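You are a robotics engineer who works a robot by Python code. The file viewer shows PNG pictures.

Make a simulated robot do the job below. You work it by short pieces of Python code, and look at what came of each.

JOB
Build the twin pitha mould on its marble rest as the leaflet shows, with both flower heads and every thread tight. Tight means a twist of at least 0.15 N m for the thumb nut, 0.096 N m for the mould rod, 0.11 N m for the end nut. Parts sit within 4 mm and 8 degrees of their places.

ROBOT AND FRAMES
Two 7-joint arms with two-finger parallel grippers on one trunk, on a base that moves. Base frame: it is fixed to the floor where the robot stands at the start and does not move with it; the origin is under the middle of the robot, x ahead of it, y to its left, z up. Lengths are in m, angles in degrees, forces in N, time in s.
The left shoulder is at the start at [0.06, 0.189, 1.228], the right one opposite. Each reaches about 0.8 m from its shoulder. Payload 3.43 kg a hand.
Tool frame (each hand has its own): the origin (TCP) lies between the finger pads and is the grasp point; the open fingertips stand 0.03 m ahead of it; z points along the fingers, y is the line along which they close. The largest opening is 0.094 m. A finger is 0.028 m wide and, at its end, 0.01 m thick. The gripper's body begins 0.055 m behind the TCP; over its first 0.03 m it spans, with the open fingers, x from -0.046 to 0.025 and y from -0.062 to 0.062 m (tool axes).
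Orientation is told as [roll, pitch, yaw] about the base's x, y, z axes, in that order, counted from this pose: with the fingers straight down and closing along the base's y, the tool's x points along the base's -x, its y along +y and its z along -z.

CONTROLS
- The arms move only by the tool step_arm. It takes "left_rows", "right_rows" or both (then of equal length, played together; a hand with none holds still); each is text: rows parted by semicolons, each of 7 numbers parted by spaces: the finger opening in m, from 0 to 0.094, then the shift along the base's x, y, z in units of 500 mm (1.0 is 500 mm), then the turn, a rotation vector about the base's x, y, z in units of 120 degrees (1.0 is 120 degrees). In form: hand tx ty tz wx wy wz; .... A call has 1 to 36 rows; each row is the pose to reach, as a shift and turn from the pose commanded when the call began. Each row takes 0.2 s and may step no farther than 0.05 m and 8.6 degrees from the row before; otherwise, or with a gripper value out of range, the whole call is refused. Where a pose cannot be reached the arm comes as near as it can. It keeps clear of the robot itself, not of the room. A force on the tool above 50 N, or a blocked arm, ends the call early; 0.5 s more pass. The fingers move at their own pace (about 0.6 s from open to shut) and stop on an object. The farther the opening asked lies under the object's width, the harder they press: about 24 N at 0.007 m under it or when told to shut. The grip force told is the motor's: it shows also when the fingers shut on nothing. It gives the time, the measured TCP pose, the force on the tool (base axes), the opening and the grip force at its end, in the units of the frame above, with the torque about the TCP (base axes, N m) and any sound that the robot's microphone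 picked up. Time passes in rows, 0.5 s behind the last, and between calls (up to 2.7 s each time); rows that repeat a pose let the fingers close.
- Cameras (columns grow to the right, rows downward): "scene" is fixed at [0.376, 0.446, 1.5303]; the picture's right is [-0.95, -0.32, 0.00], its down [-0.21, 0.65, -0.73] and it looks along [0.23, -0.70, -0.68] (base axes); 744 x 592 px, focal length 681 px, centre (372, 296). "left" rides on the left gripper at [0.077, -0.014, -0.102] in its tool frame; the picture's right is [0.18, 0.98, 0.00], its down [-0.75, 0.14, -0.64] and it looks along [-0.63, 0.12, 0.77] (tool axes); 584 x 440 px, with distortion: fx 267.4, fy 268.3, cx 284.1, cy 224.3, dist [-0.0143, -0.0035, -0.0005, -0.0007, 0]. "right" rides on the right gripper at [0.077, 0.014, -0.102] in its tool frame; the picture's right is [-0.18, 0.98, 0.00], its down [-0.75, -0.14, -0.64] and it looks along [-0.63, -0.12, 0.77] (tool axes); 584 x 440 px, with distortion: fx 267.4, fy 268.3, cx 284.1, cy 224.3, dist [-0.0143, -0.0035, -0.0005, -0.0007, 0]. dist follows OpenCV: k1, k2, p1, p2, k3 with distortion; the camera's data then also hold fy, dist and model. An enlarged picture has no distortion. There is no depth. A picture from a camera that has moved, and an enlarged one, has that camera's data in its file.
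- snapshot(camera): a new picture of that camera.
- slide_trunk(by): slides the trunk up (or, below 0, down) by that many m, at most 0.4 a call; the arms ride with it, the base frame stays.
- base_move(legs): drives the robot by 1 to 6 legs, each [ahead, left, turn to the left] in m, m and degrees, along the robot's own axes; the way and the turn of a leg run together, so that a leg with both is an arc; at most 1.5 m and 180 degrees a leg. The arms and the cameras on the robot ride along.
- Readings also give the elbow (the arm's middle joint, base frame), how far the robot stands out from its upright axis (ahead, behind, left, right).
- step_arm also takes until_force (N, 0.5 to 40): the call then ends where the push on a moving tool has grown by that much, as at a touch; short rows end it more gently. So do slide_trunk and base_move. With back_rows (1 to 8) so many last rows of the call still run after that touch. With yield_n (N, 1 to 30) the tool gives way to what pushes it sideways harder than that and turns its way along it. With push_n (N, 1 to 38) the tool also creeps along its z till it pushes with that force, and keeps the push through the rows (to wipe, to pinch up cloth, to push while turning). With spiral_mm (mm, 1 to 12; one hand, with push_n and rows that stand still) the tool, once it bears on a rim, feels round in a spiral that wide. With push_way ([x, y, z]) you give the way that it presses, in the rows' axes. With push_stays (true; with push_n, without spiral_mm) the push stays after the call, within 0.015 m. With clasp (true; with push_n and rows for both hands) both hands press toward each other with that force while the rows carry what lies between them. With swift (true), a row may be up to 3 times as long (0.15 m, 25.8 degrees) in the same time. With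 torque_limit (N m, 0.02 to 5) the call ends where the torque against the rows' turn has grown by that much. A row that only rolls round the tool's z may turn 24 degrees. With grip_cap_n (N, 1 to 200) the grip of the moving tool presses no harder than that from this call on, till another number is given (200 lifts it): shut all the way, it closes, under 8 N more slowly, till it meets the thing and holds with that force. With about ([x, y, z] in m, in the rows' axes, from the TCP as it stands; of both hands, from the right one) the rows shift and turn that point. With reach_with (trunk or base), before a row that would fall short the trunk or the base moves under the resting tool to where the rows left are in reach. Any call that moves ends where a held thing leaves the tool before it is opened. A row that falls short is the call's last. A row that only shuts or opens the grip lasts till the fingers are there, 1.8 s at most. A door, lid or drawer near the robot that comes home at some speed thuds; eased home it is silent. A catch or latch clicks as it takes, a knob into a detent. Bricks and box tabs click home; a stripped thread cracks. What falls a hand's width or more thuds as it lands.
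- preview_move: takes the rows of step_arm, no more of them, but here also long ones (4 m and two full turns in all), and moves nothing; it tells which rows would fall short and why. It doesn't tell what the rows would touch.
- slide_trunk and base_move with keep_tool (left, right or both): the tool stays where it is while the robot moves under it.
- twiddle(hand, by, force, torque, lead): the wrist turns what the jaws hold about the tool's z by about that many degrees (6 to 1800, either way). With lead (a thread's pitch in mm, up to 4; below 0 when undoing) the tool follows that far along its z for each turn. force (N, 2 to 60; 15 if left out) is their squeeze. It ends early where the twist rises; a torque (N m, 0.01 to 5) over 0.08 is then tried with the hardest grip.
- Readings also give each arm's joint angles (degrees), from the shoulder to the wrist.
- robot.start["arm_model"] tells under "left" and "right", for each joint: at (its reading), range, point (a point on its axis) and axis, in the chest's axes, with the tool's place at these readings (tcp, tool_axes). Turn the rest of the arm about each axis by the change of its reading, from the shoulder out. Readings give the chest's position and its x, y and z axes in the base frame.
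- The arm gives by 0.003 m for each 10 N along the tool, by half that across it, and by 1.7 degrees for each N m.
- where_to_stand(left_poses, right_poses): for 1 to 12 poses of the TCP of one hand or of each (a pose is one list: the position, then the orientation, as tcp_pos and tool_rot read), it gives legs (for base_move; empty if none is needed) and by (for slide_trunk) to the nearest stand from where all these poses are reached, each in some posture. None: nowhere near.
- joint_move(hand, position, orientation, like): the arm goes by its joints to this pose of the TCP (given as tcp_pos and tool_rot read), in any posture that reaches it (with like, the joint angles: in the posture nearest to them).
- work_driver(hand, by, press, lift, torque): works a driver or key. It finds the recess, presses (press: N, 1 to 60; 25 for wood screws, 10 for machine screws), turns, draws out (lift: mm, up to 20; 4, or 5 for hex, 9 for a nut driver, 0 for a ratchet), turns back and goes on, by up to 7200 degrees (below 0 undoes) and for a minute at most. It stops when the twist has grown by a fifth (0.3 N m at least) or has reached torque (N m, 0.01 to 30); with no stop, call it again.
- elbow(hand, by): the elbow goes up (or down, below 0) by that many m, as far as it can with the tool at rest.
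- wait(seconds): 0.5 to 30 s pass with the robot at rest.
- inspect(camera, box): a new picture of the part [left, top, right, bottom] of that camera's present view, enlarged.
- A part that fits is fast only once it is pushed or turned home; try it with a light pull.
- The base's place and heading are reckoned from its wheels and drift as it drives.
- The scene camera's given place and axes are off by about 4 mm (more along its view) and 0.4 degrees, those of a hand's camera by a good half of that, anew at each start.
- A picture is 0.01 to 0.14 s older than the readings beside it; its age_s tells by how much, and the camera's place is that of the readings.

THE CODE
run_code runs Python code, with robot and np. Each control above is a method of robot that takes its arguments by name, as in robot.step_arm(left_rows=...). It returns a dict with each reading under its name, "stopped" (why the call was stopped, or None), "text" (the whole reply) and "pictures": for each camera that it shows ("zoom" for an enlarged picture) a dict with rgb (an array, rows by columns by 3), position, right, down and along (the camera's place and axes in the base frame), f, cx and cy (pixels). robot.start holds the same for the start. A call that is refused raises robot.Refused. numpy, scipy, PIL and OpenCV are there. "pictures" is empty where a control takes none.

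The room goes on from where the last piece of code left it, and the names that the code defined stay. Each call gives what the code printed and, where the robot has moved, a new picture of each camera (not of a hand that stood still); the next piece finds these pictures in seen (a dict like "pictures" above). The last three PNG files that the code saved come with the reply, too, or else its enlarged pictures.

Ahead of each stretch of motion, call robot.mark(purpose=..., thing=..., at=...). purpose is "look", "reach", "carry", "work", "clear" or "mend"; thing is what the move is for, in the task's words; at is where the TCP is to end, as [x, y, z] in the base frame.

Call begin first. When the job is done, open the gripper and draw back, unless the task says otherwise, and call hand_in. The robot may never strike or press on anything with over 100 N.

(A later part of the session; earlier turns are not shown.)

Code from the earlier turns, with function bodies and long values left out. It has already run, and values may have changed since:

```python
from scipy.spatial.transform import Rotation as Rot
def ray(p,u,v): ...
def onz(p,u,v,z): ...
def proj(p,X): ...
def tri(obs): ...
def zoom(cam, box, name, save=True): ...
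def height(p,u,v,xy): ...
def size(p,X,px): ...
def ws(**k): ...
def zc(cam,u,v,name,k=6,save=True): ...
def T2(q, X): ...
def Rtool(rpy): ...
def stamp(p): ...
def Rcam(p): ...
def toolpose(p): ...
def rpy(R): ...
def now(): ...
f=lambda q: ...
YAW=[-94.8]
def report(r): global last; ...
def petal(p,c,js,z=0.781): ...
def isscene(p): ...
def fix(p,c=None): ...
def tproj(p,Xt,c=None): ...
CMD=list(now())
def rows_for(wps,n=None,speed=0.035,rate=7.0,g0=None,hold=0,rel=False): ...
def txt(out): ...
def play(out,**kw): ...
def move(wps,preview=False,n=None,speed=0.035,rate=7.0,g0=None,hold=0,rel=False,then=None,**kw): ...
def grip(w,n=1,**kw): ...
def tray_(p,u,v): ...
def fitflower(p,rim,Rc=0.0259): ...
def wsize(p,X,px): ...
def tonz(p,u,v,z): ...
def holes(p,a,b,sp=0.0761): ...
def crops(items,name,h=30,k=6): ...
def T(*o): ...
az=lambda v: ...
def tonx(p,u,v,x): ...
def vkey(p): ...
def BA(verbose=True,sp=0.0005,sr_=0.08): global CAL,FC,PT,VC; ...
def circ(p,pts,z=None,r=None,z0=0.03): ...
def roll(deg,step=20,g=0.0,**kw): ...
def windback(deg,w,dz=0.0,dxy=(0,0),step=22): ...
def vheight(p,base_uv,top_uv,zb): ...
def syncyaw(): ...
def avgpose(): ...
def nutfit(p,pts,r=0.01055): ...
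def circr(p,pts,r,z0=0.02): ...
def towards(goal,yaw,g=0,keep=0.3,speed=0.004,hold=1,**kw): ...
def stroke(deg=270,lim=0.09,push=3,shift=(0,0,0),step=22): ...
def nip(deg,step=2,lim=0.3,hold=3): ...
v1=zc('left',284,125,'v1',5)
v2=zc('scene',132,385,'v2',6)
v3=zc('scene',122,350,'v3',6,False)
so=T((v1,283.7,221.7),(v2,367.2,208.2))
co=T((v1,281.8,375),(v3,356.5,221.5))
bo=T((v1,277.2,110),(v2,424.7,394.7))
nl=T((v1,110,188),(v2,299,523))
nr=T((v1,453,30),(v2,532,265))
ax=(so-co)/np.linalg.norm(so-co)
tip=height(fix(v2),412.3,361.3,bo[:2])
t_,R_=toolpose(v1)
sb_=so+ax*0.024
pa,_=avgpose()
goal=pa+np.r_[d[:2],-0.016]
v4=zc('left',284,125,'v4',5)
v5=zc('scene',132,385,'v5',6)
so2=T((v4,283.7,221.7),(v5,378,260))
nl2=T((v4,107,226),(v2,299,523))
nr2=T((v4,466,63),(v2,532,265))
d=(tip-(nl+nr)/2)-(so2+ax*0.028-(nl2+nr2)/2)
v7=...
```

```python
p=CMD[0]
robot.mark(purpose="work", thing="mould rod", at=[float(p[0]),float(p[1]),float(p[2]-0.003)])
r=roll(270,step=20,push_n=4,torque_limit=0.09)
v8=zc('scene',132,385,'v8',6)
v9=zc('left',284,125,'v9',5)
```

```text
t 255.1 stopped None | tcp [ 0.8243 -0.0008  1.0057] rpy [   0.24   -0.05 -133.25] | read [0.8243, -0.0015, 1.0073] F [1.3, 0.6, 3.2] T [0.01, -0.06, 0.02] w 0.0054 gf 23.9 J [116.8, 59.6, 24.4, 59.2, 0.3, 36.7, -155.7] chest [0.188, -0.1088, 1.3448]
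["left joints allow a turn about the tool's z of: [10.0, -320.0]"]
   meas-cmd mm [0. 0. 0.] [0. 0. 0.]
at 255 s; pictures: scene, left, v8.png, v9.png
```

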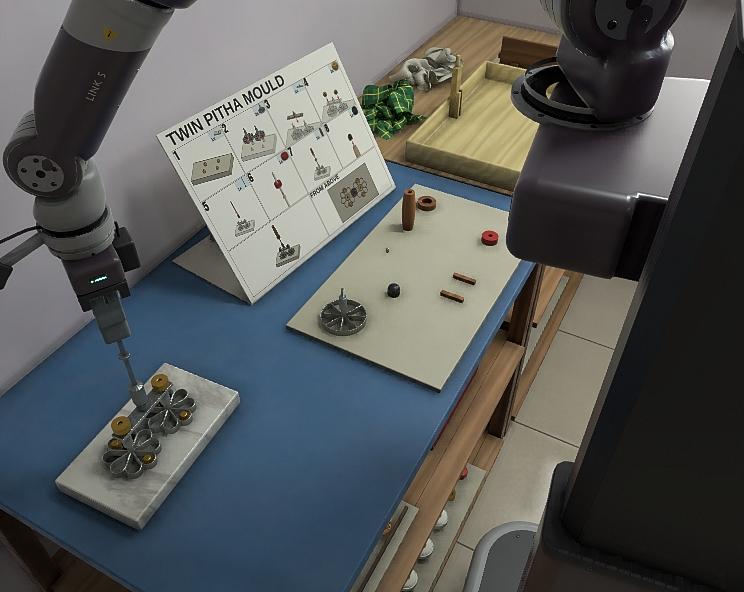

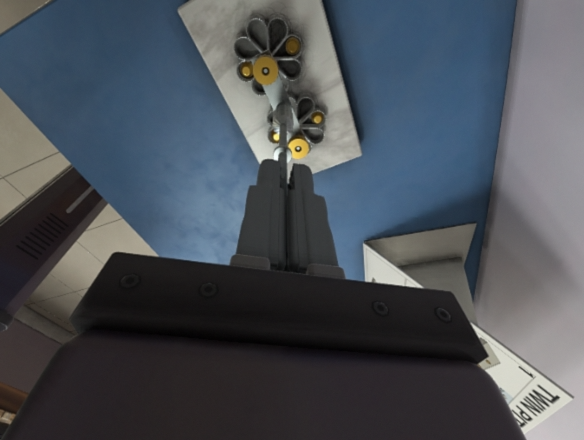

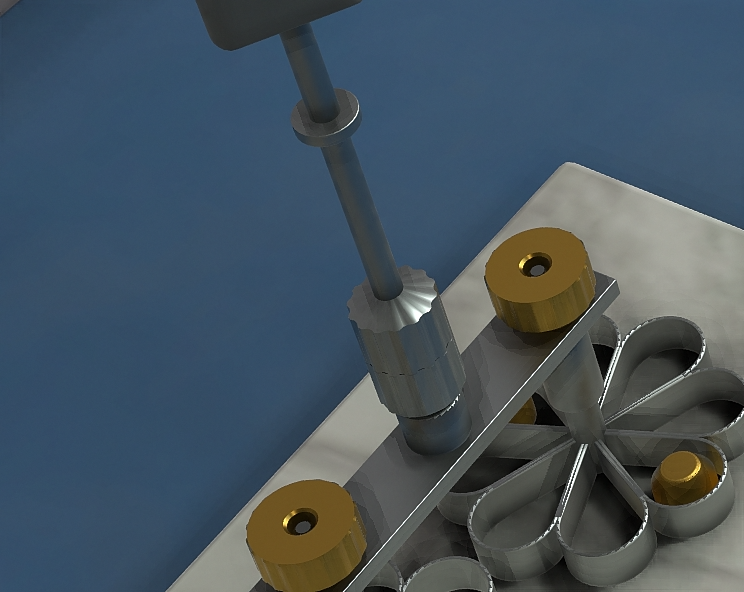

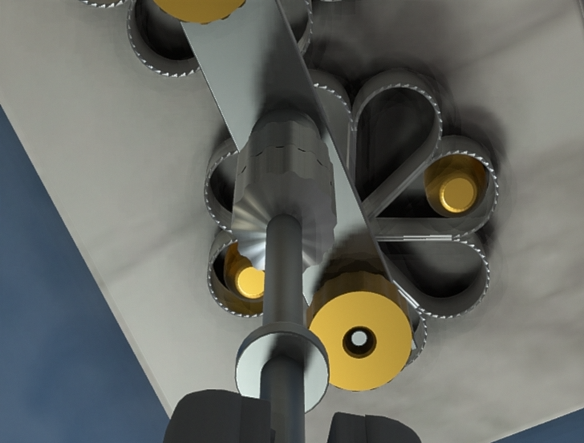

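```python
windback(280,0.014,dz=0.001)
v10=zc('scene',125,360,'v10',5)
v11=zc('left',284,185,'v11',2.4)
```

```text
t 258.7 stopped None | tcp [ 0.8234 -0.0027  1.0068] rpy [  0.25  -0.07 147.21] | read [0.8239, -0.0017, 1.0071] F [0.1, -0.7, -1.1] T [-0.02, 0.0, 0.0] w 0.0144 gf 0.1 J [116.7, 59.7, 24.3, 59.3, 0.1, 36.9, 124.9] chest [0.1881, -0.1087, 1.3448]
["left joints allow a turn about the tool's z of: [290.0, -40.0]"]
   meas-cmd mm [-0.9 -1.8  0. ] [0.01 0.02 0.46]
at 259 s; pictures: scene, left, v10.png, v11.png
```

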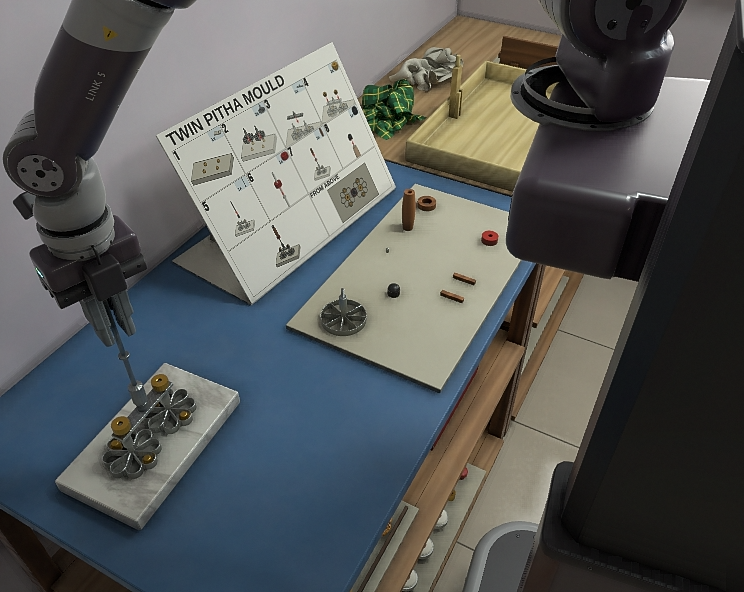

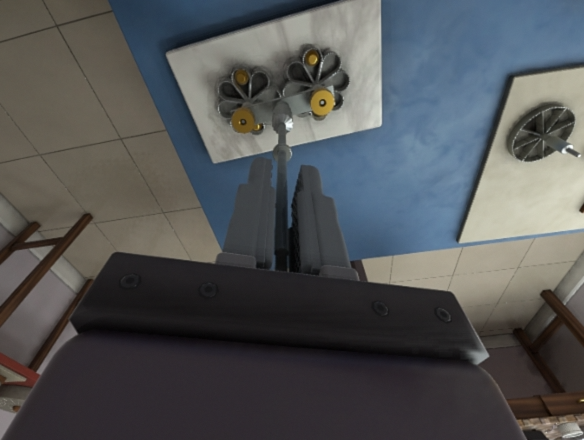

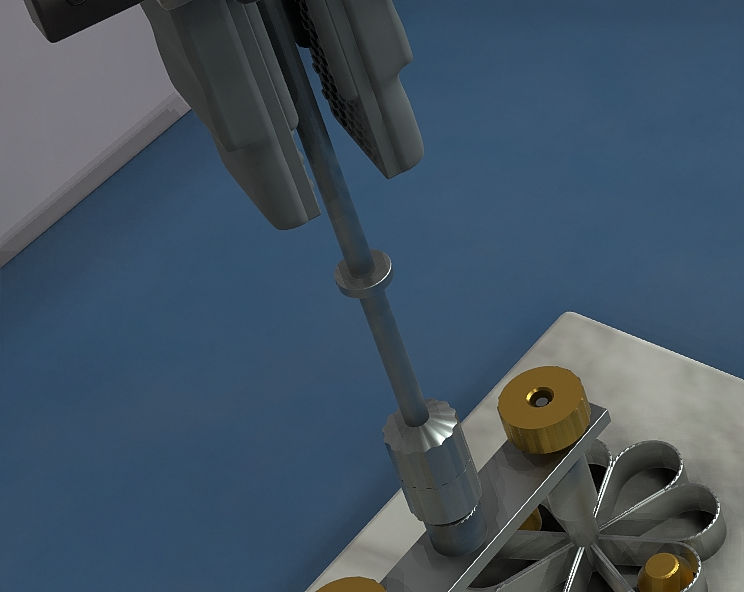

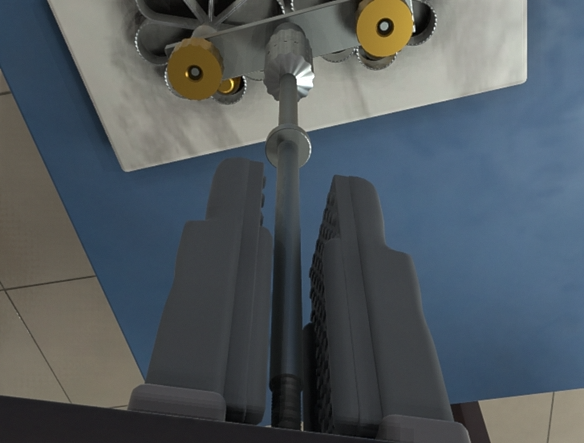

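```python
pics=[v7,v8]
for i in range(2):
    r=stroke(deg=280,step=20,lim=0.07)
    pics.append(zc('scene',132,385,'w%d'%i,6,False))
    if r['stopped']: break
    windback(280,0.014,dz=0.001)
crops([(p_,415,385) for p_ in pics],'cr',h=70,k=2)
```

```text
t 259.2 stopped None | tcp [ 0.8235 -0.0024  1.0068] rpy [  0.14  -0.15 147.34] | read [0.824, -0.0015, 1.0073] F [-0.9, 1.5, -0.4] T [0.21, 0.04, 0.04] w 0.0059 gf 23.3 J [116.7, 59.7, 24.3, 59.3, -0.1, 36.8, 125.3] chest [0.1882, -0.1085, 1.3448]
["left joints allow a turn about the tool's z of: [290.0, -40.0]"]
   meas-cmd mm [-0.8 -1.6  0.1] [0.14 0.03 0.59]
t 262.5 stopped None | tcp [ 0.8236 -0.0024  1.0057] rpy [   0.11   -0.02 -133.43] | read [0.8239, -0.002, 1.0055] F [1.1, -1.9, 3.0] T [-0.08, -0.09, 0.0] w 0.0059 gf 24.3 J [116.7, 59.6, 24.5, 59.3, 0.2, 36.5, -155.5] chest [0.188, -0.1091, 1.3448]
["left joints allow a turn about the tool's z of: [10.0, -320.0]"]
   meas-cmd mm [0. 0. 0.] [0. 0. 0.]
t 266.6 stopped None | tcp [ 0.8236 -0.0018  1.0054] rpy [  0.23   0.01 147.21] | read [0.8222, -0.0023, 1.0055] F [0.5, -0.2, -0.7] T [-0.02, 0.02, -0.02] w 0.0137 gf 0.0 J [116.7, 59.7, 24.4, 59.3, 0.2, 36.7, 124.9] chest [0.188, -0.1088, 1.3448]
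["left joints allow a turn about the tool's z of: [290.0, -40.0]"]
   meas-cmd mm [-0.   0.6 -1.2] [-0.12  0.04  0.64]
t 267.1 stopped None | tcp [0.8248 0.     1.0054] rpy [  0.08  -0.07 147.2 ] | read [0.8238, -0.0017, 1.0061] F [0.8, 1.2, 0.1] T [0.09, -0.06, 0.02] w 0.0054 gf 24.2 J [116.7, 59.8, 24.3, 59.1, 0.1, 36.8, 125.1] chest [0.1882, -0.1086, 1.3448]
["left joints allow a turn about the tool's z of: [290.0, -40.0]"]
   meas-cmd mm [ 1.1  2.4 -1.2] [0.06 0.03 0.62]
t 270.4 stopped None | tcp [ 0.8249 -0.0036  1.0037] rpy [   0.14    0.26 -133.26] | read [0.8224, -0.0024, 1.0054] F [2.4, 0.4, 3.8] T [0.07, -0.01, -0.01] w 0.0053 gf 24.0 J [116.6, 59.5, 24.8, 59.3, -0.1, 36.1, -155.1] chest [0.1878, -0.1091, 1.3448]
["left joints allow a turn about the tool's z of: [10.0, -320.0]"]
   meas-cmd mm [0. 0. 0.] [0. 0. 0.]
t 274.1 stopped None | tcp [ 0.8243 -0.0015  1.0042] rpy [ -0.03   0.03 147.35] | read [0.8219, -0.0021, 1.0057] F [-0.7, 0.0, 0.2] T [-0.01, 0.02, 0.02] w 0.0144 gf 0.1 J [116.7, 59.4, 24.9, 59.3, 0.0, 36.3, 125.3] chest [0.1881, -0.1087, 1.3448]
["left joints allow a turn about the tool's z of: [290.0, -40.0]"]
   meas-cmd mm [-0.6  2.1 -0.4] [0.27 0.1  0.61]
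at 274 s; pictures: scene, cr.png
```

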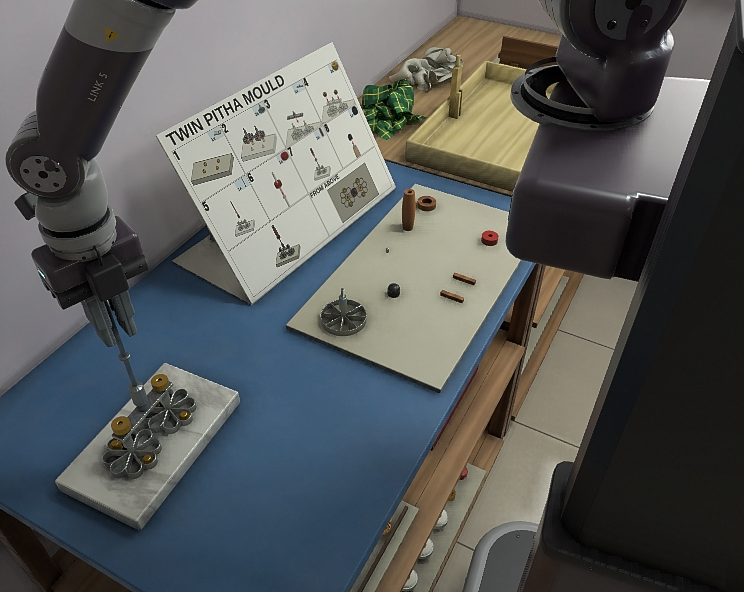

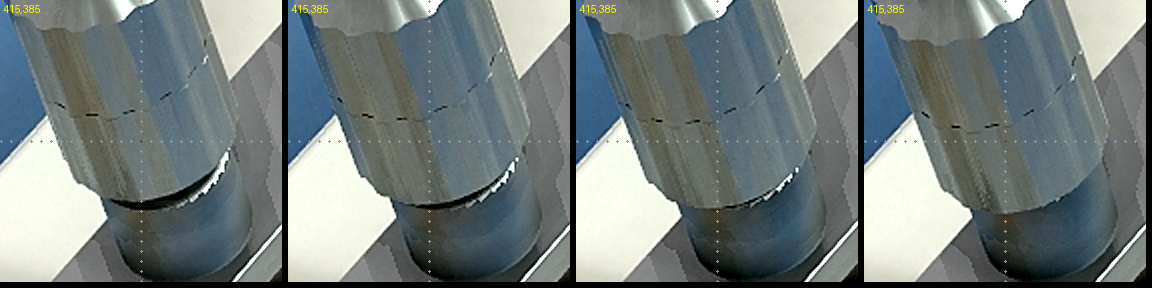

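```python
for i in range(2):
    r=stroke(deg=280,step=16,lim=0.07)
    pics.append(zc('scene',132,385,'w%d'%(i+2),6,False))
    if r['stopped']: break
    windback(280,0.014,dz=0.001)
crops([(p_,415,385) for p_ in pics],'cr',h=70,k=2)
```

```text
t 274.6 stopped None | tcp [ 0.8237 -0.0017  1.0059] rpy [  0.02   0.09 146.92] | read [0.8233, -0.0011, 1.0055] F [1.0, 1.0, -0.9] T [0.0, -0.02, 0.03] w 0.0053 gf 23.8 J [116.7, 59.6, 24.7, 59.1, 0.1, 36.5, 124.9] chest [0.1882, -0.1084, 1.3448]
["left joints allow a turn about the tool's z of: [290.0, -40.0]"]
   meas-cmd mm [-1.2  1.9  1.2] [0.2  0.08 0.18]
t 278.7 stopped None | tcp [ 0.8233 -0.0019  1.0044] rpy [   0.      0.02 -133.23] | read [0.8245, -0.0033, 1.0041] F [1.4, 0.6, 2.0] T [0.08, -0.2, -0.01] w 0.0054 gf 23.9 J [116.6, 59.8, 24.8, 58.8, -0.1, 36.6, -155.0] chest [0.1879, -0.1089, 1.3448]
["left joints allow a turn about the tool's z of: [10.0, -320.0]"]
   meas-cmd mm [0. 0. 0.] [0. 0. 0.]
t 282.4 stopped None | tcp [ 0.8241 -0.0026  1.0049] rpy [  0.37  -0.15 147.37] | read [0.8234, -0.0025, 1.0068] F [0.4, -0.1, -0.5] T [-0.01, 0.0, -0.02] w 0.0143 gf 0.0 J [116.7, 59.8, 24.6, 58.7, 0.0, 37.1, 125.3] chest [0.1881, -0.1088, 1.3448]
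["left joints allow a turn about the tool's z of: [290.0, -40.0]"]
   meas-cmd mm [ 0.8 -0.6 -0.5] [-0.21  0.33  0.6 ]
t 282.9 stopped None | tcp [ 0.8243 -0.0029  1.0038] rpy [ -0.23   0.2  147.36] | read [0.8241, -0.0034, 1.0052] F [0.9, 1.1, 0.7] T [0.0, -0.05, 0.0] w 0.0058 gf 24.2 J [116.7, 59.4, 25.1, 59.2, 0.1, 36.0, 125.3] chest [0.1884, -0.1085, 1.3448]
["left joints allow a turn about the tool's z of: [290.0, -40.0]"]
   meas-cmd mm [ 1.  -1.  -1.6] [ 0.1  -0.28  0.59]
t 287.1 stopped None | tcp [ 0.8244 -0.002   1.0029] rpy [  -0.06    0.18 -133.22] | read [0.8236, -0.0022, 1.0033] F [1.6, -0.4, 3.5] T [0.06, -0.19, 0.02] w 0.0058 gf 23.8 J [116.6, 59.9, 24.8, 58.8, -0.1, 36.3, -155.1] chest [0.1879, -0.1087, 1.3448]
["left joints allow a turn about the tool's z of: [10.0, -320.0]"]
   meas-cmd mm [0. 0. 0.] [0. 0. 0.]
t 290.9 stopped None | tcp [ 0.824  -0.0024  1.0024] rpy [  0.05   0.01 147.23] | read [0.8237, -0.0036, 1.0027] F [-0.6, 0.3, -0.3] T [0.01, -0.01, 0.01] w 0.0138 gf 0.1 J [116.7, 59.9, 24.9, 58.8, 0.1, 36.4, 125.2] chest [0.1881, -0.1088, 1.3448]
["left joints allow a turn about the tool's z of: [290.0, -40.0]"]
   meas-cmd mm [-0.4 -0.4 -1.5] [0.   0.2  0.46]
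at 291 s; pictures: scene, cr.png
```

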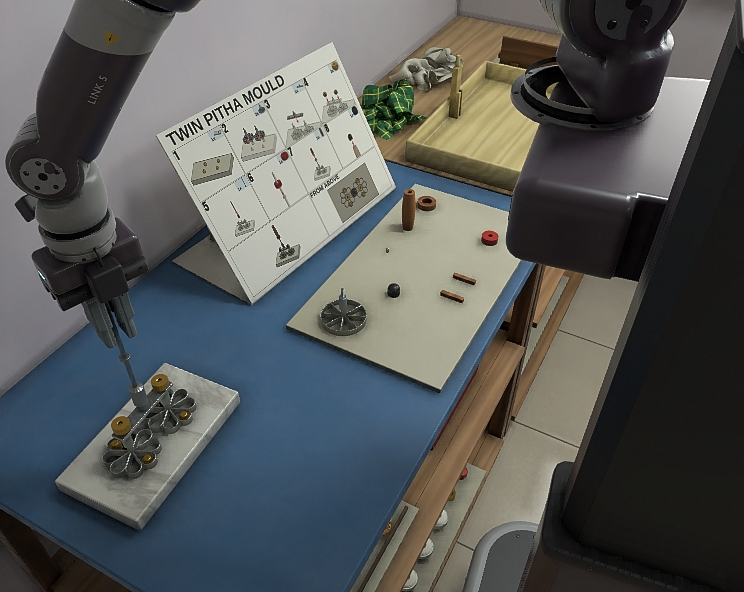

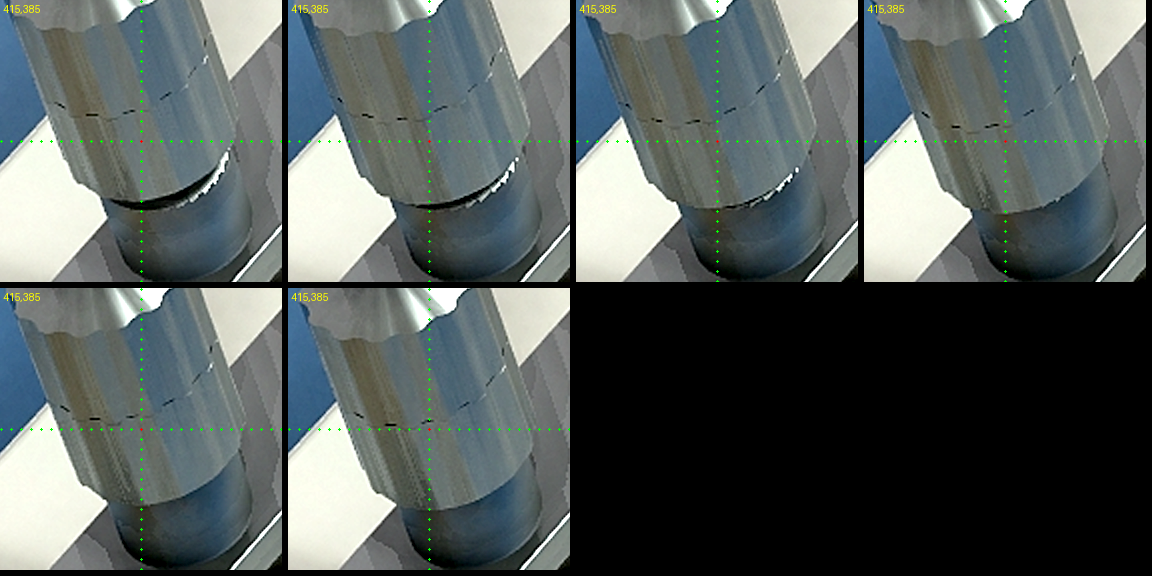

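```python
r=stroke(deg=200,step=7,lim=0.08)
pics.append(zc('scene',132,385,'w4',6))
print(YAW)
```

```text
t 291.7 stopped None | tcp [ 0.8228 -0.0013  1.0026] rpy [  0.06   0.06 147.27] | read [0.8243, -0.0019, 1.0027] F [1.7, 1.4, -0.1] T [0.04, -0.06, 0.03] w 0.0056 gf 23.7 J [116.7, 59.8, 24.9, 58.8, 0.1, 36.3, 125.2] chest [0.1883, -0.1085, 1.3448]
["left joints allow a turn about the tool's z of: [290.0, -40.0]"]
   meas-cmd mm [-1.6  0.7 -1.3] [-0.03  0.17  0.5 ]
t 302.0 stopped None | tcp [ 0.8231 -0.0025  1.0021] rpy [  0.4   -0.1  -52.93] | read [0.8238, -0.0018, 1.0027] F [1.3, 3.2, 5.5] T [-0.02, 0.03, 0.06] w 0.0057 gf 24.2 J [116.7, 59.7, 25.1, 59.1, -0.1, 35.7, -74.8] chest [0.1877, -0.1082, 1.3448]
["left joints allow a turn about the tool's z of: [90.0, -240.0]"]
   meas-cmd mm [0. 0. 0.] [0. 0. 0.]
[np.float64(-52.93478767088571)]
at 302 s; pictures: scene, left, w4.png
```

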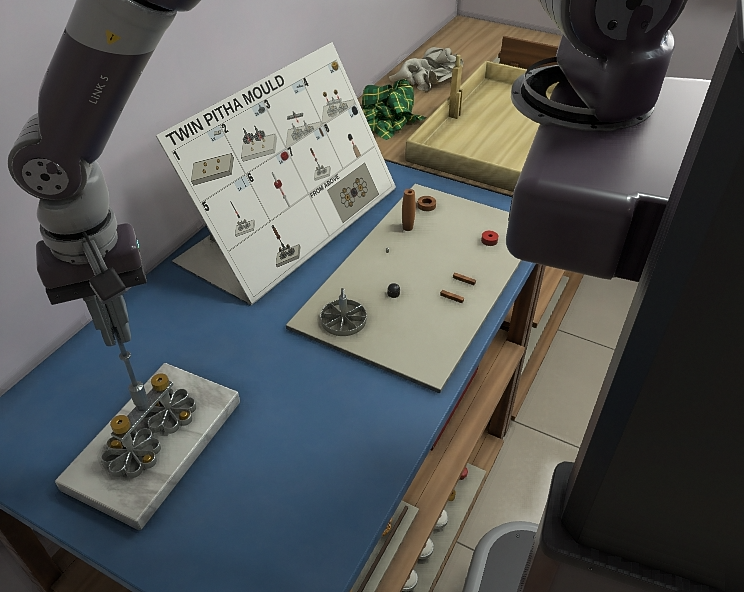

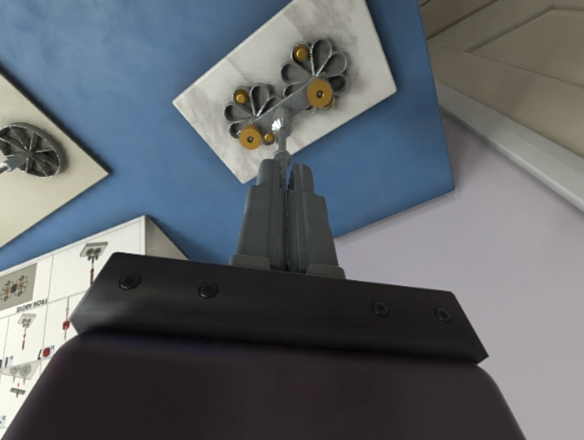

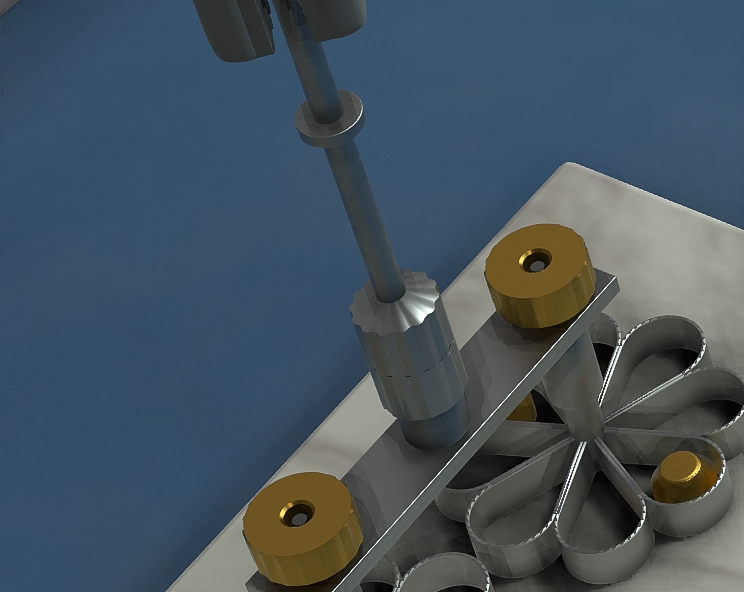

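```python
x1=zc('scene',140,430,'x1',6)
x2=zc('left',284,110,'x2',3.6)
x3=zc('left',284,185,'x3',2.4)
```

```text
at 302 s; pictures: x1.png, x2.png, x3.png
```

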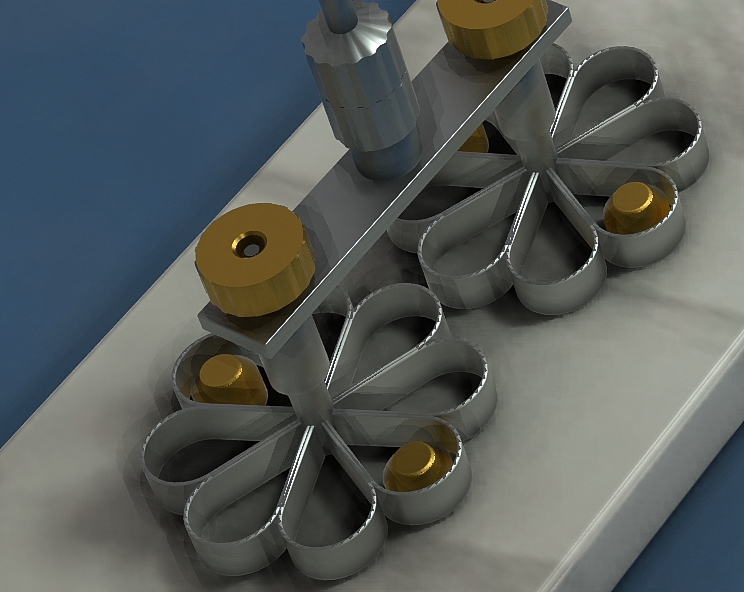

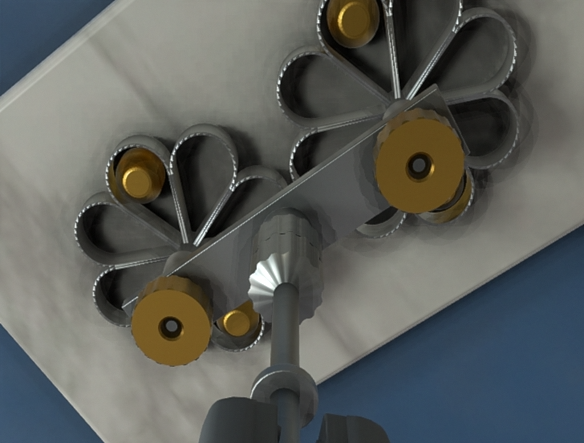

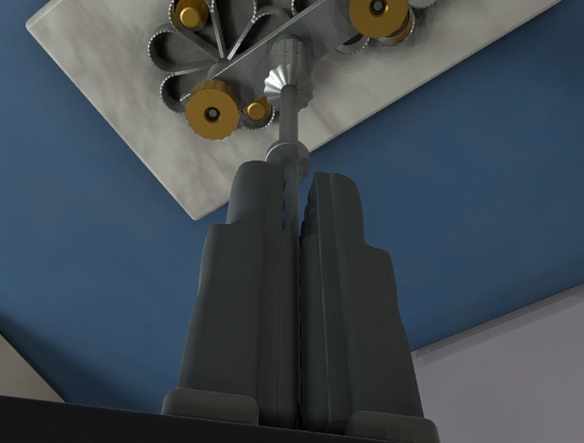

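```python
windback(60,0.03,dz=0.0)
x4=zc('scene',140,430,'x4',6)
x5=zc('scene',125,360,'x5',5)
x6=zc('left',284,185,'x6',2.4)
```

```text
t 304.4 stopped None | tcp [ 0.8246 -0.0019  1.0018] rpy [ 0.   -0.15  7.32] | read [0.8223, -0.003, 1.0017] F [0.4, 0.3, 0.4] T [0.0, -0.01, 0.02] w 0.0296 gf 0.0 J [116.7, 59.9, 24.9, 58.9, 0.1, 36.1, -14.8] chest [0.1881, -0.1088, 1.3448]
["left joints allow a turn about the tool's z of: [150.0, -180.0]"]
   meas-cmd mm [ 1.5  0.6 -0.3] [-0.39 -0.1   0.25]
at 304 s; pictures: scene, left, x4.png, x5.png, x6.png
```

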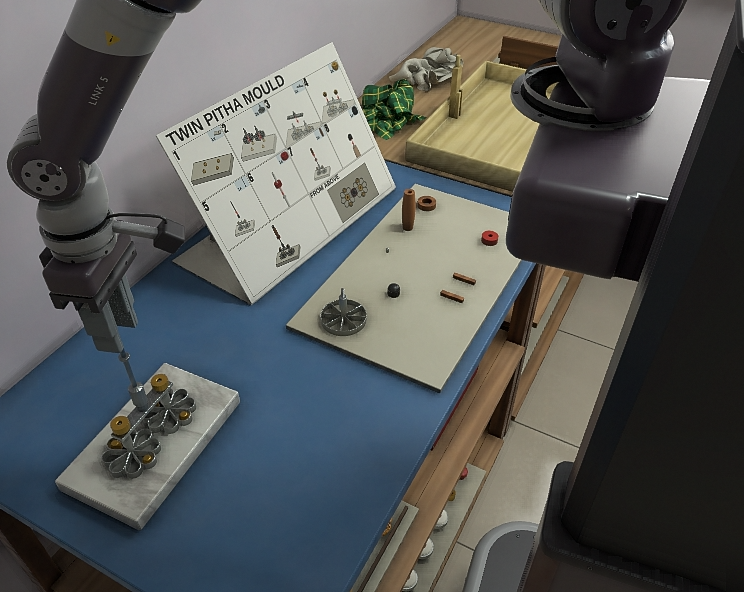

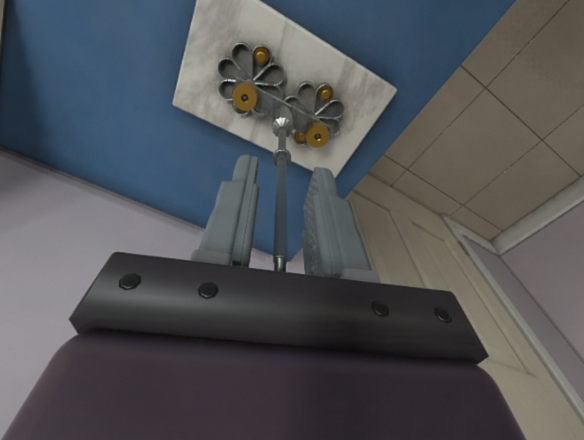

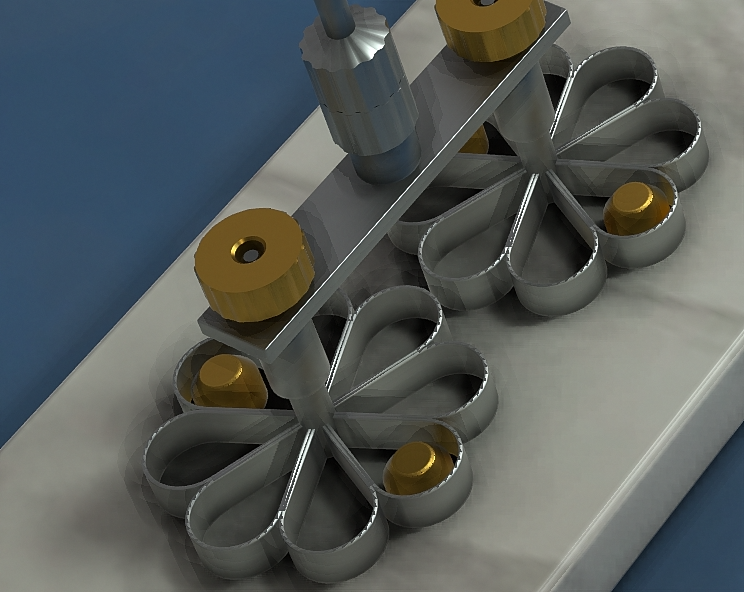

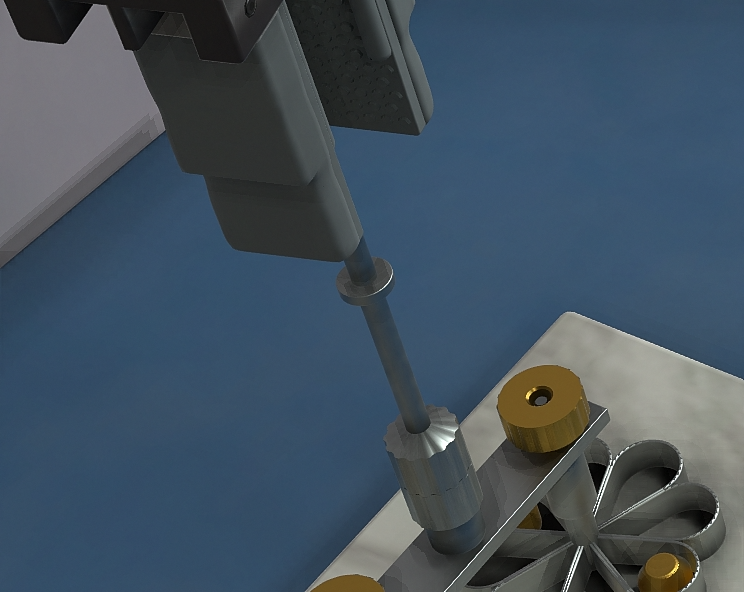

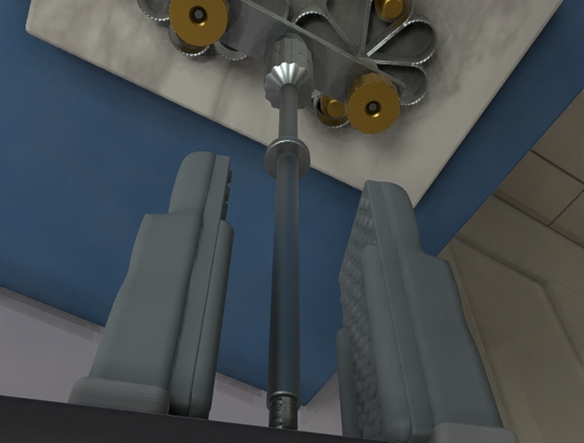

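```python
so=T((x6,289,88),(x5,422,434));co=T((x6,286.5,160),(x5,365,279))
nl=T((x6,373,108),(x4,248,249));
print(so,co)
RX=np.array([so[0],so[1]]);ztop=co[2]+0.1035
def boxd(P,lo,hi): return np.linalg.norm(np.maximum(np.maximum(np.array(lo)-P,P-np.array(hi)),0),axis=1)
def handdist(P,w):
    d={'body':boxd(P,[-0.025,-0.064,-0.10],[0.025,0.064,-0.055]),'block':boxd(P,[-0.047,-0.016,-0.118],[-0.02,0.016,-0.058]),
       'cam':boxd(P,[0.03,-0.032,-0.125],[0.098,0.004,-0.085]),
       'wrist':np.hypot(np.maximum(np.hypot(P[:,0],P[:,1])-0.04,0),np.maximum(np.maximum(P[:,2]+0.095,-0.26-P[:,2]),0)),
       'fing':np.minimum(boxd(P*[1,1,1],[-0.014,w/2,-0.055],[0.014,w/2+0.011,0.03]),boxd(P*[1,-1,1],[-0.014,w/2,-0.055],[0.014,w/2+0.011,0.03]))}
    return {k:v.min() for k,v in d.items()}
def check(out,segs):
    res={}
    for row in out:
        p=CMD[0]+row[1:4]*0.5;R=Rot.from_rotvec(np.radians(row[4:7]*120)).as_matrix()@CMD[1]
        for (a,b,rad) in segs:
            P=(np.linspace(a,b,60)-p)@R
            for k,v in handdist(P,row[0]).items(): res[k]=min(res.get(k,1),v-rad)
    print({k:round(v*1e3,1) for k,v in res.items()})
segs=[(np.r_[RX,0.88],np.r_[RX,ztop],0.003),(np.r_[RX,0.853],np.r_[RX,0.88],0.009),(np.r_[RX,co[2]-0.003],np.r_[RX,co[2]],0.006)]
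al=10;th=43
Rg=Rtool([0,-th,al]);Gp=np.r_[RX,0.871];tcpG=Gp-Rg@[0.003,0,0.014];print(tcpG)
h=np.array([np.cos(np.radians(al)),np.sin(np.radians(al)),0])
CMD[:]=avgpose();p=CMD[0].copy()
pre=tcpG-Rg@[0,0,0.03]
wp=[(p-0.02*h+[0,0,-0.004],[0,-14,al],0.032),(np.r_[RX,0.955]-0.035*h,[0,-32,al],0.033),(pre,[0,-th,al],0.033)]
out,_=rows_for(wp,speed=0.02,rate=5);check(out,segs)
out2,_=rows_for(wp+[(tcpG,[0,-th,al],0.033)],speed=0.02,rate=5);check(out2,segs)
move(wp+[(tcpG,[0,-th,al],0.033)],speed=0.02,rate=5,preview=True)
```

```text
[ 0.8257 -0.002   0.8812] [0.7, 0.7]
    [ 0.8257 -0.0023  0.9375] [0.51, 0.51]
    [0.8326 0.0352 0.8558] [0.24, 0.24]
[ 0.8257 -0.002   0.8812] [ 0.8257 -0.0023  0.9375]
[ 0.8184 -0.0032  0.8833]
{'body': np.float64(12.8), 'block': np.float64(14.0), 'cam': np.float64(54.8), 'wrist': np.float64(49.4), 'fing': np.float64(9.1)}
{'body': np.float64(12.8), 'block': np.float64(9.6), 'cam': np.float64(54.7), 'wrist': np.float64(39.9), 'fing': np.float64(7.5)}
12 rows: every row is in reach
at 304 s; pictures: scene
```

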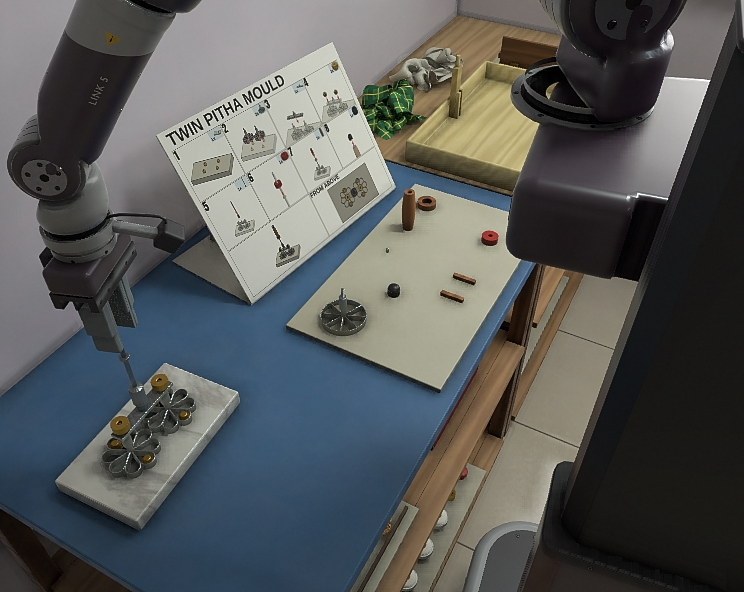

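```python
th=47;Rg=Rtool([0,-th,al]);Gp=np.r_[RX,0.8745];tcpG=Gp-Rg@[0.003,0,0.014]
pre=tcpG-Rg@[0,0,0.022]
robot.mark(purpose="reach", thing="mould rod's knurled socket", at=[float(x) for x in tcpG])
wp=[(p-0.02*h+[0,0,-0.004],[0,-15,al],0.032),(np.r_[RX,0.955]-0.035*h,[0,-35,al],0.033),(pre,[0,-th,al],0.032)]
out,_=rows_for(wp,speed=0.02,rate=5);check(out,segs)
move(wp,speed=0.018,rate=4.5,hold=2)
y1=zc('left',284,165,'y1',3)
y2=zc('scene',140,390,'y2',5)
```

```text
{'body': np.float64(12.8), 'block': np.float64(16.4), 'cam': np.float64(54.7), 'wrist': np.float64(52.8), 'fing': np.float64(7.2)}
t 308.3 stopped None | tcp [ 0.8037 -0.0076  0.9012] rpy [  0.32 -47.02   9.64] | read [0.8031, -0.0064, 0.902] F [0.4, 0.1, 0.4] T [0.01, 0.02, 0.01] w 0.0327 gf 0.0 J [122.8, 55.9, 88.4, 15.3, 151.2, 28.2, -167.0] chest [0.1878, -0.108, 1.3441]
["left joints allow a turn about the tool's z of: [10.0, -350.0]"]
   meas-cmd mm [ 1.9 -1.4 -0. ] [ 0.22  0.02 -0.13]
at 308 s; pictures: scene, left, y1.png, y2.png
```

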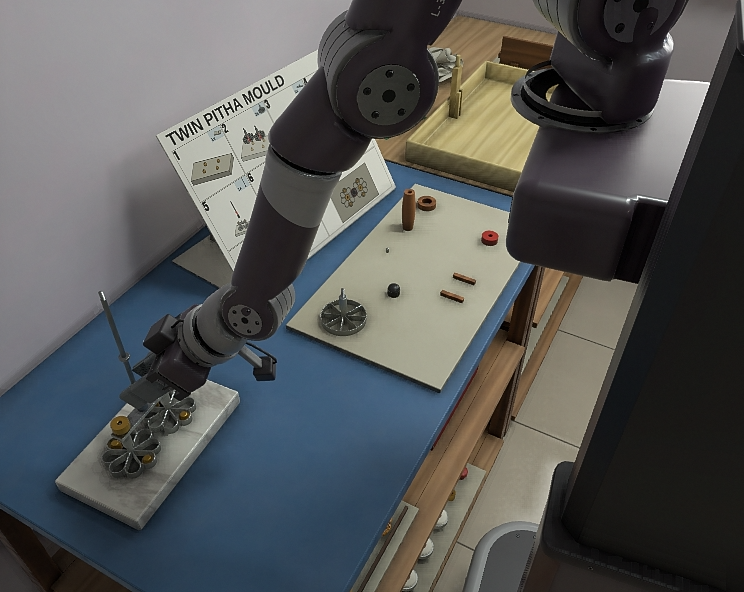

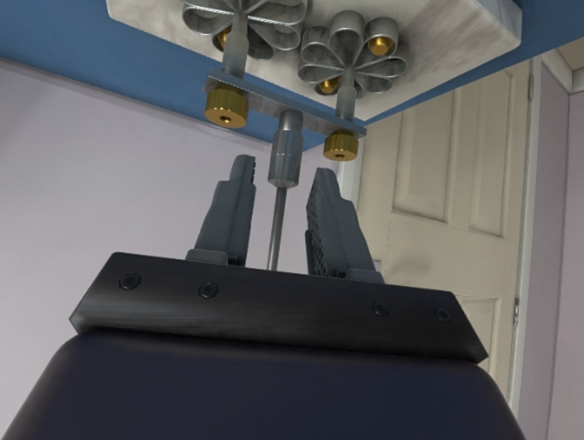

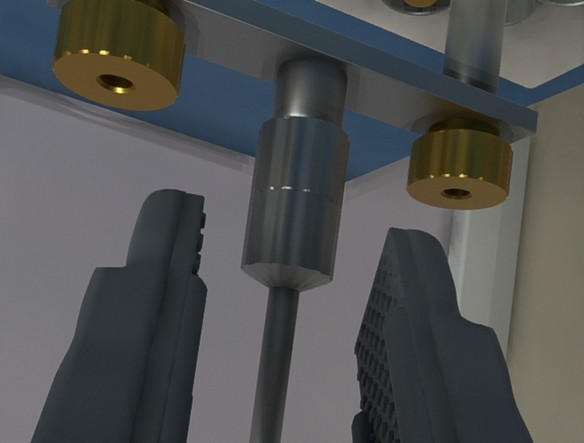

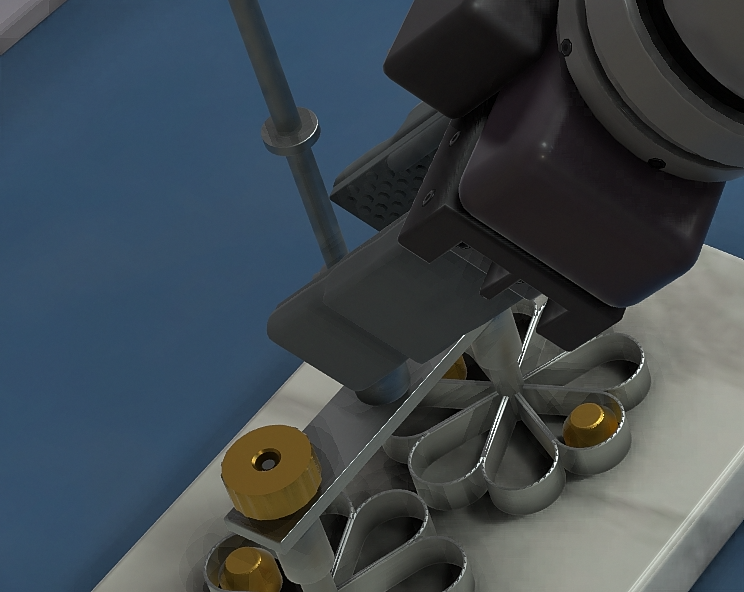

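```python
pf=fix(y1)
X=height(pf,287,274,RX);print('socket top',X,(X[:2]-RX)*1e3)
nL=T((y1,459,193),(y2,265,459));print('nut L',nL,nl)
pa,Rn=avgpose();pc,_=now();print(pa,pc)
rodxy=X[:2]+(pa-pc)[:2]
Gp=np.r_[rodxy,X[2]+(pa-pc)[2]-0.0062];tcpG=Gp-Rg@[0.003,0,0.014];print(tcpG)
def arc(p0,R0,axis_xy,degs,g):
    rows=[]
    for a in degs:
        Rz=Rot.from_euler('z',-a,degrees=True).as_matrix();c=np.r_[axis_xy,0]
        rows.append(np.r_[g,(c+Rz@(p0-c)-p0)/0.5,0,0,-a/120])
    return rows
o1_,_=rows_for([(tcpG,[0,-th,al],0.03)],speed=0.008)
rows=o1_+[r_+np.r_[0,o1_[-1][1:]] for r_ in arc(tcpG,Rg,rodxy,np.arange(4,44,4),0.0)]
print(robot.preview_move(left_rows=txt(rows))['text'])
```

```text
socket top [ 0.826  -0.0032  0.8804] [ 0.333 -1.234]
    [0.8332 0.0347 0.8542] [0.33, 0.33]
nut L [0.8332 0.0347 0.8542] [0.8326 0.0352 0.8558]
[ 0.8034 -0.007   0.9016] [ 0.8037 -0.0076  0.9012]
[ 0.8176 -0.004   0.8863]
left hand would fall short: row 10, 11, 12, 13, 14 (row 10: joint 1 at its end (1 is at the shoulder); short by 0.001 m and 4.0 degrees; no clear posture reaches the last pose from here; it does with the base -0.1 m ahead and 0.0 to the left; it does with the tool turned by [8.0, 13.0, 0.0] degrees about the base axes; with reach_with the robot looks for a place from which the rows are in reach)
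at 308 s; pictures: scene
```

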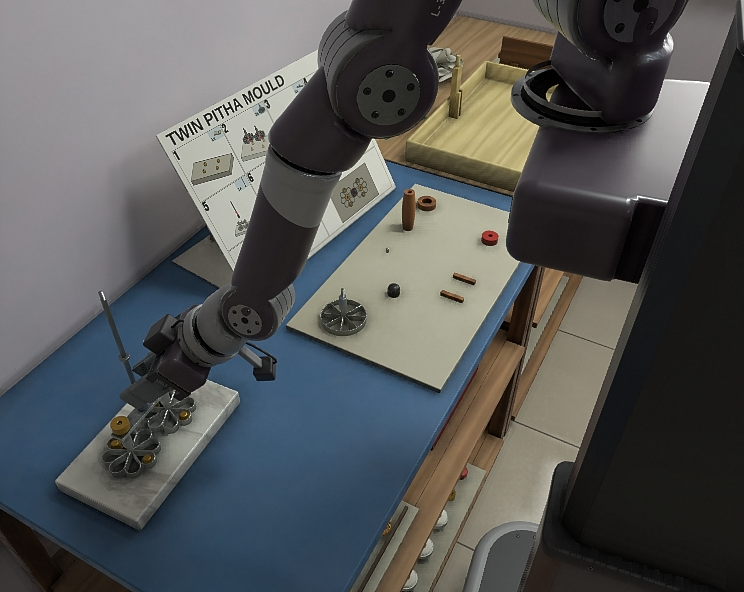

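```python
e=pa-CMD[0];print(e)
move([(tcpG-0.3*e,[0,-th,al],0.029)],speed=0.005,hold=1,until_force=4)
y3=zc('left',284,195,'y3',3.4)
y4=zc('scene',140,390,'y4',5)
```

```text
[ 0.0016 -0.0008  0.0004]
t 310.1 stopped None | tcp [ 0.8181 -0.0045  0.8851] rpy [  0.11 -46.93   9.81] | read [0.8164, -0.0046, 0.8855] F [-0.5, 0.5, 0.3] T [-0.03, -0.04, -0.03] w 0.0296 gf 0.1 J [122.1, 63.6, 81.7, 12.9, 150.8, 26.7, -165.8] chest [0.1878, -0.108, 1.3441]
["left joints allow a turn about the tool's z of: [10.0, -350.0]"]
   meas-cmd mm [ 0.9 -0.7 -1. ] [ 0.06  0.08 -0.11]
at 310 s; pictures: scene, left, y3.png, y4.png
```

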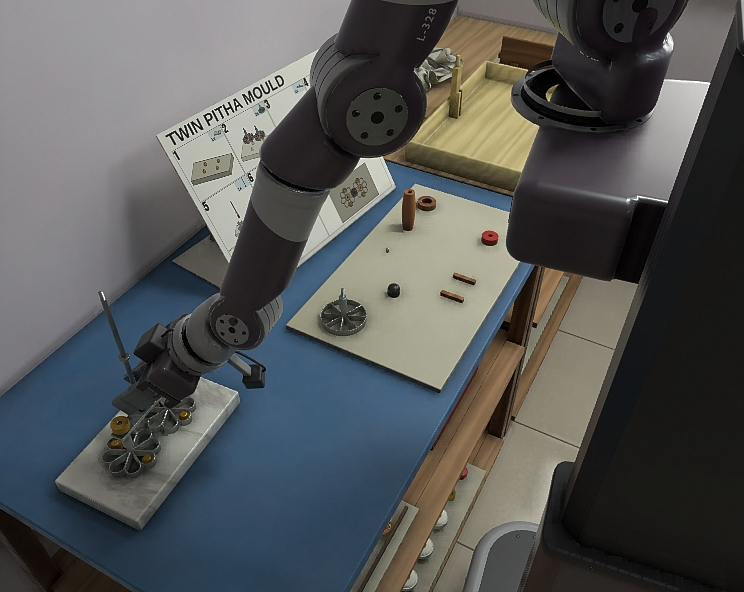

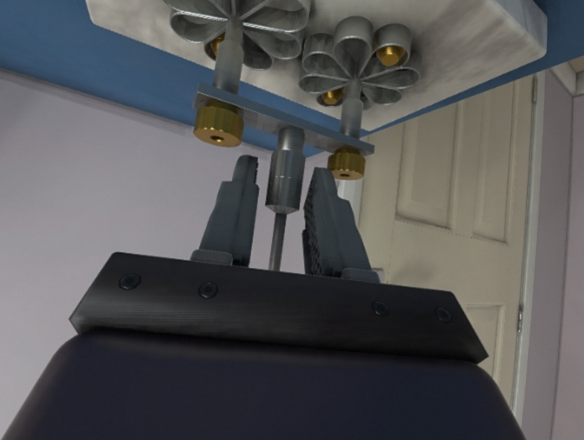

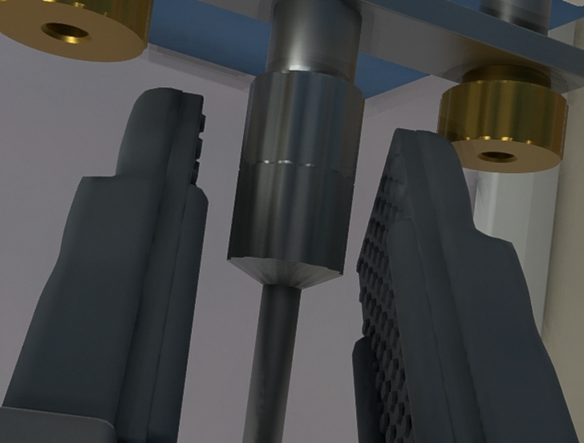

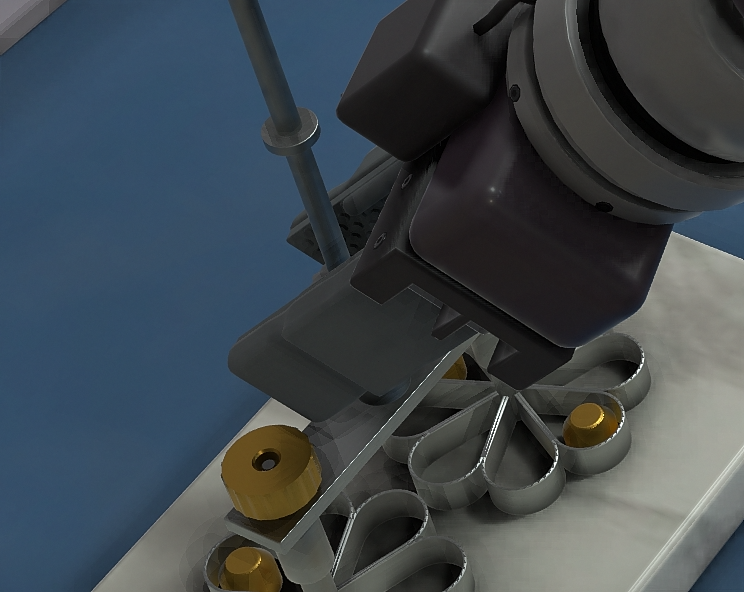

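```python
pc,Rn=now();X=height(fix(y3),285,267,RX);Xt=Rn.T@(X-pc);print(X,Xt*1e3)
dy=Xt[1]-0.0002
s_=Rn[:,1]*dy*0.9/0.5
play([np.r_[0.024,s_,0,0,0],np.r_[0,s_,0,0,0]])
y5=zc('left',284,195,'y5',3.4)
y6=zc('scene',140,390,'y6',5)
```

```text
[ 0.8259 -0.0028  0.8805] [-2.0563  0.3394  9.0253]
t 310.9 stopped None | tcp [ 0.8183 -0.0051  0.8859] rpy [  0.11 -46.81   9.71] | read [0.8161, -0.0042, 0.8874] F [-0.1, -1.0, 2.1] T [-0.05, 0.01, 0.05] w 0.0171 gf 24.1 J [122.1, 63.5, 81.7, 13.0, 150.7, 26.7, -165.7] chest [0.1875, -0.1082, 1.3442]
["left joints allow a turn about the tool's z of: [10.0, -350.0]"]
   meas-cmd mm [ 1.2 -1.4 -0.3] [ 0.04  0.2  -0.21]
at 311 s; pictures: scene, left, y5.png, y6.png
```

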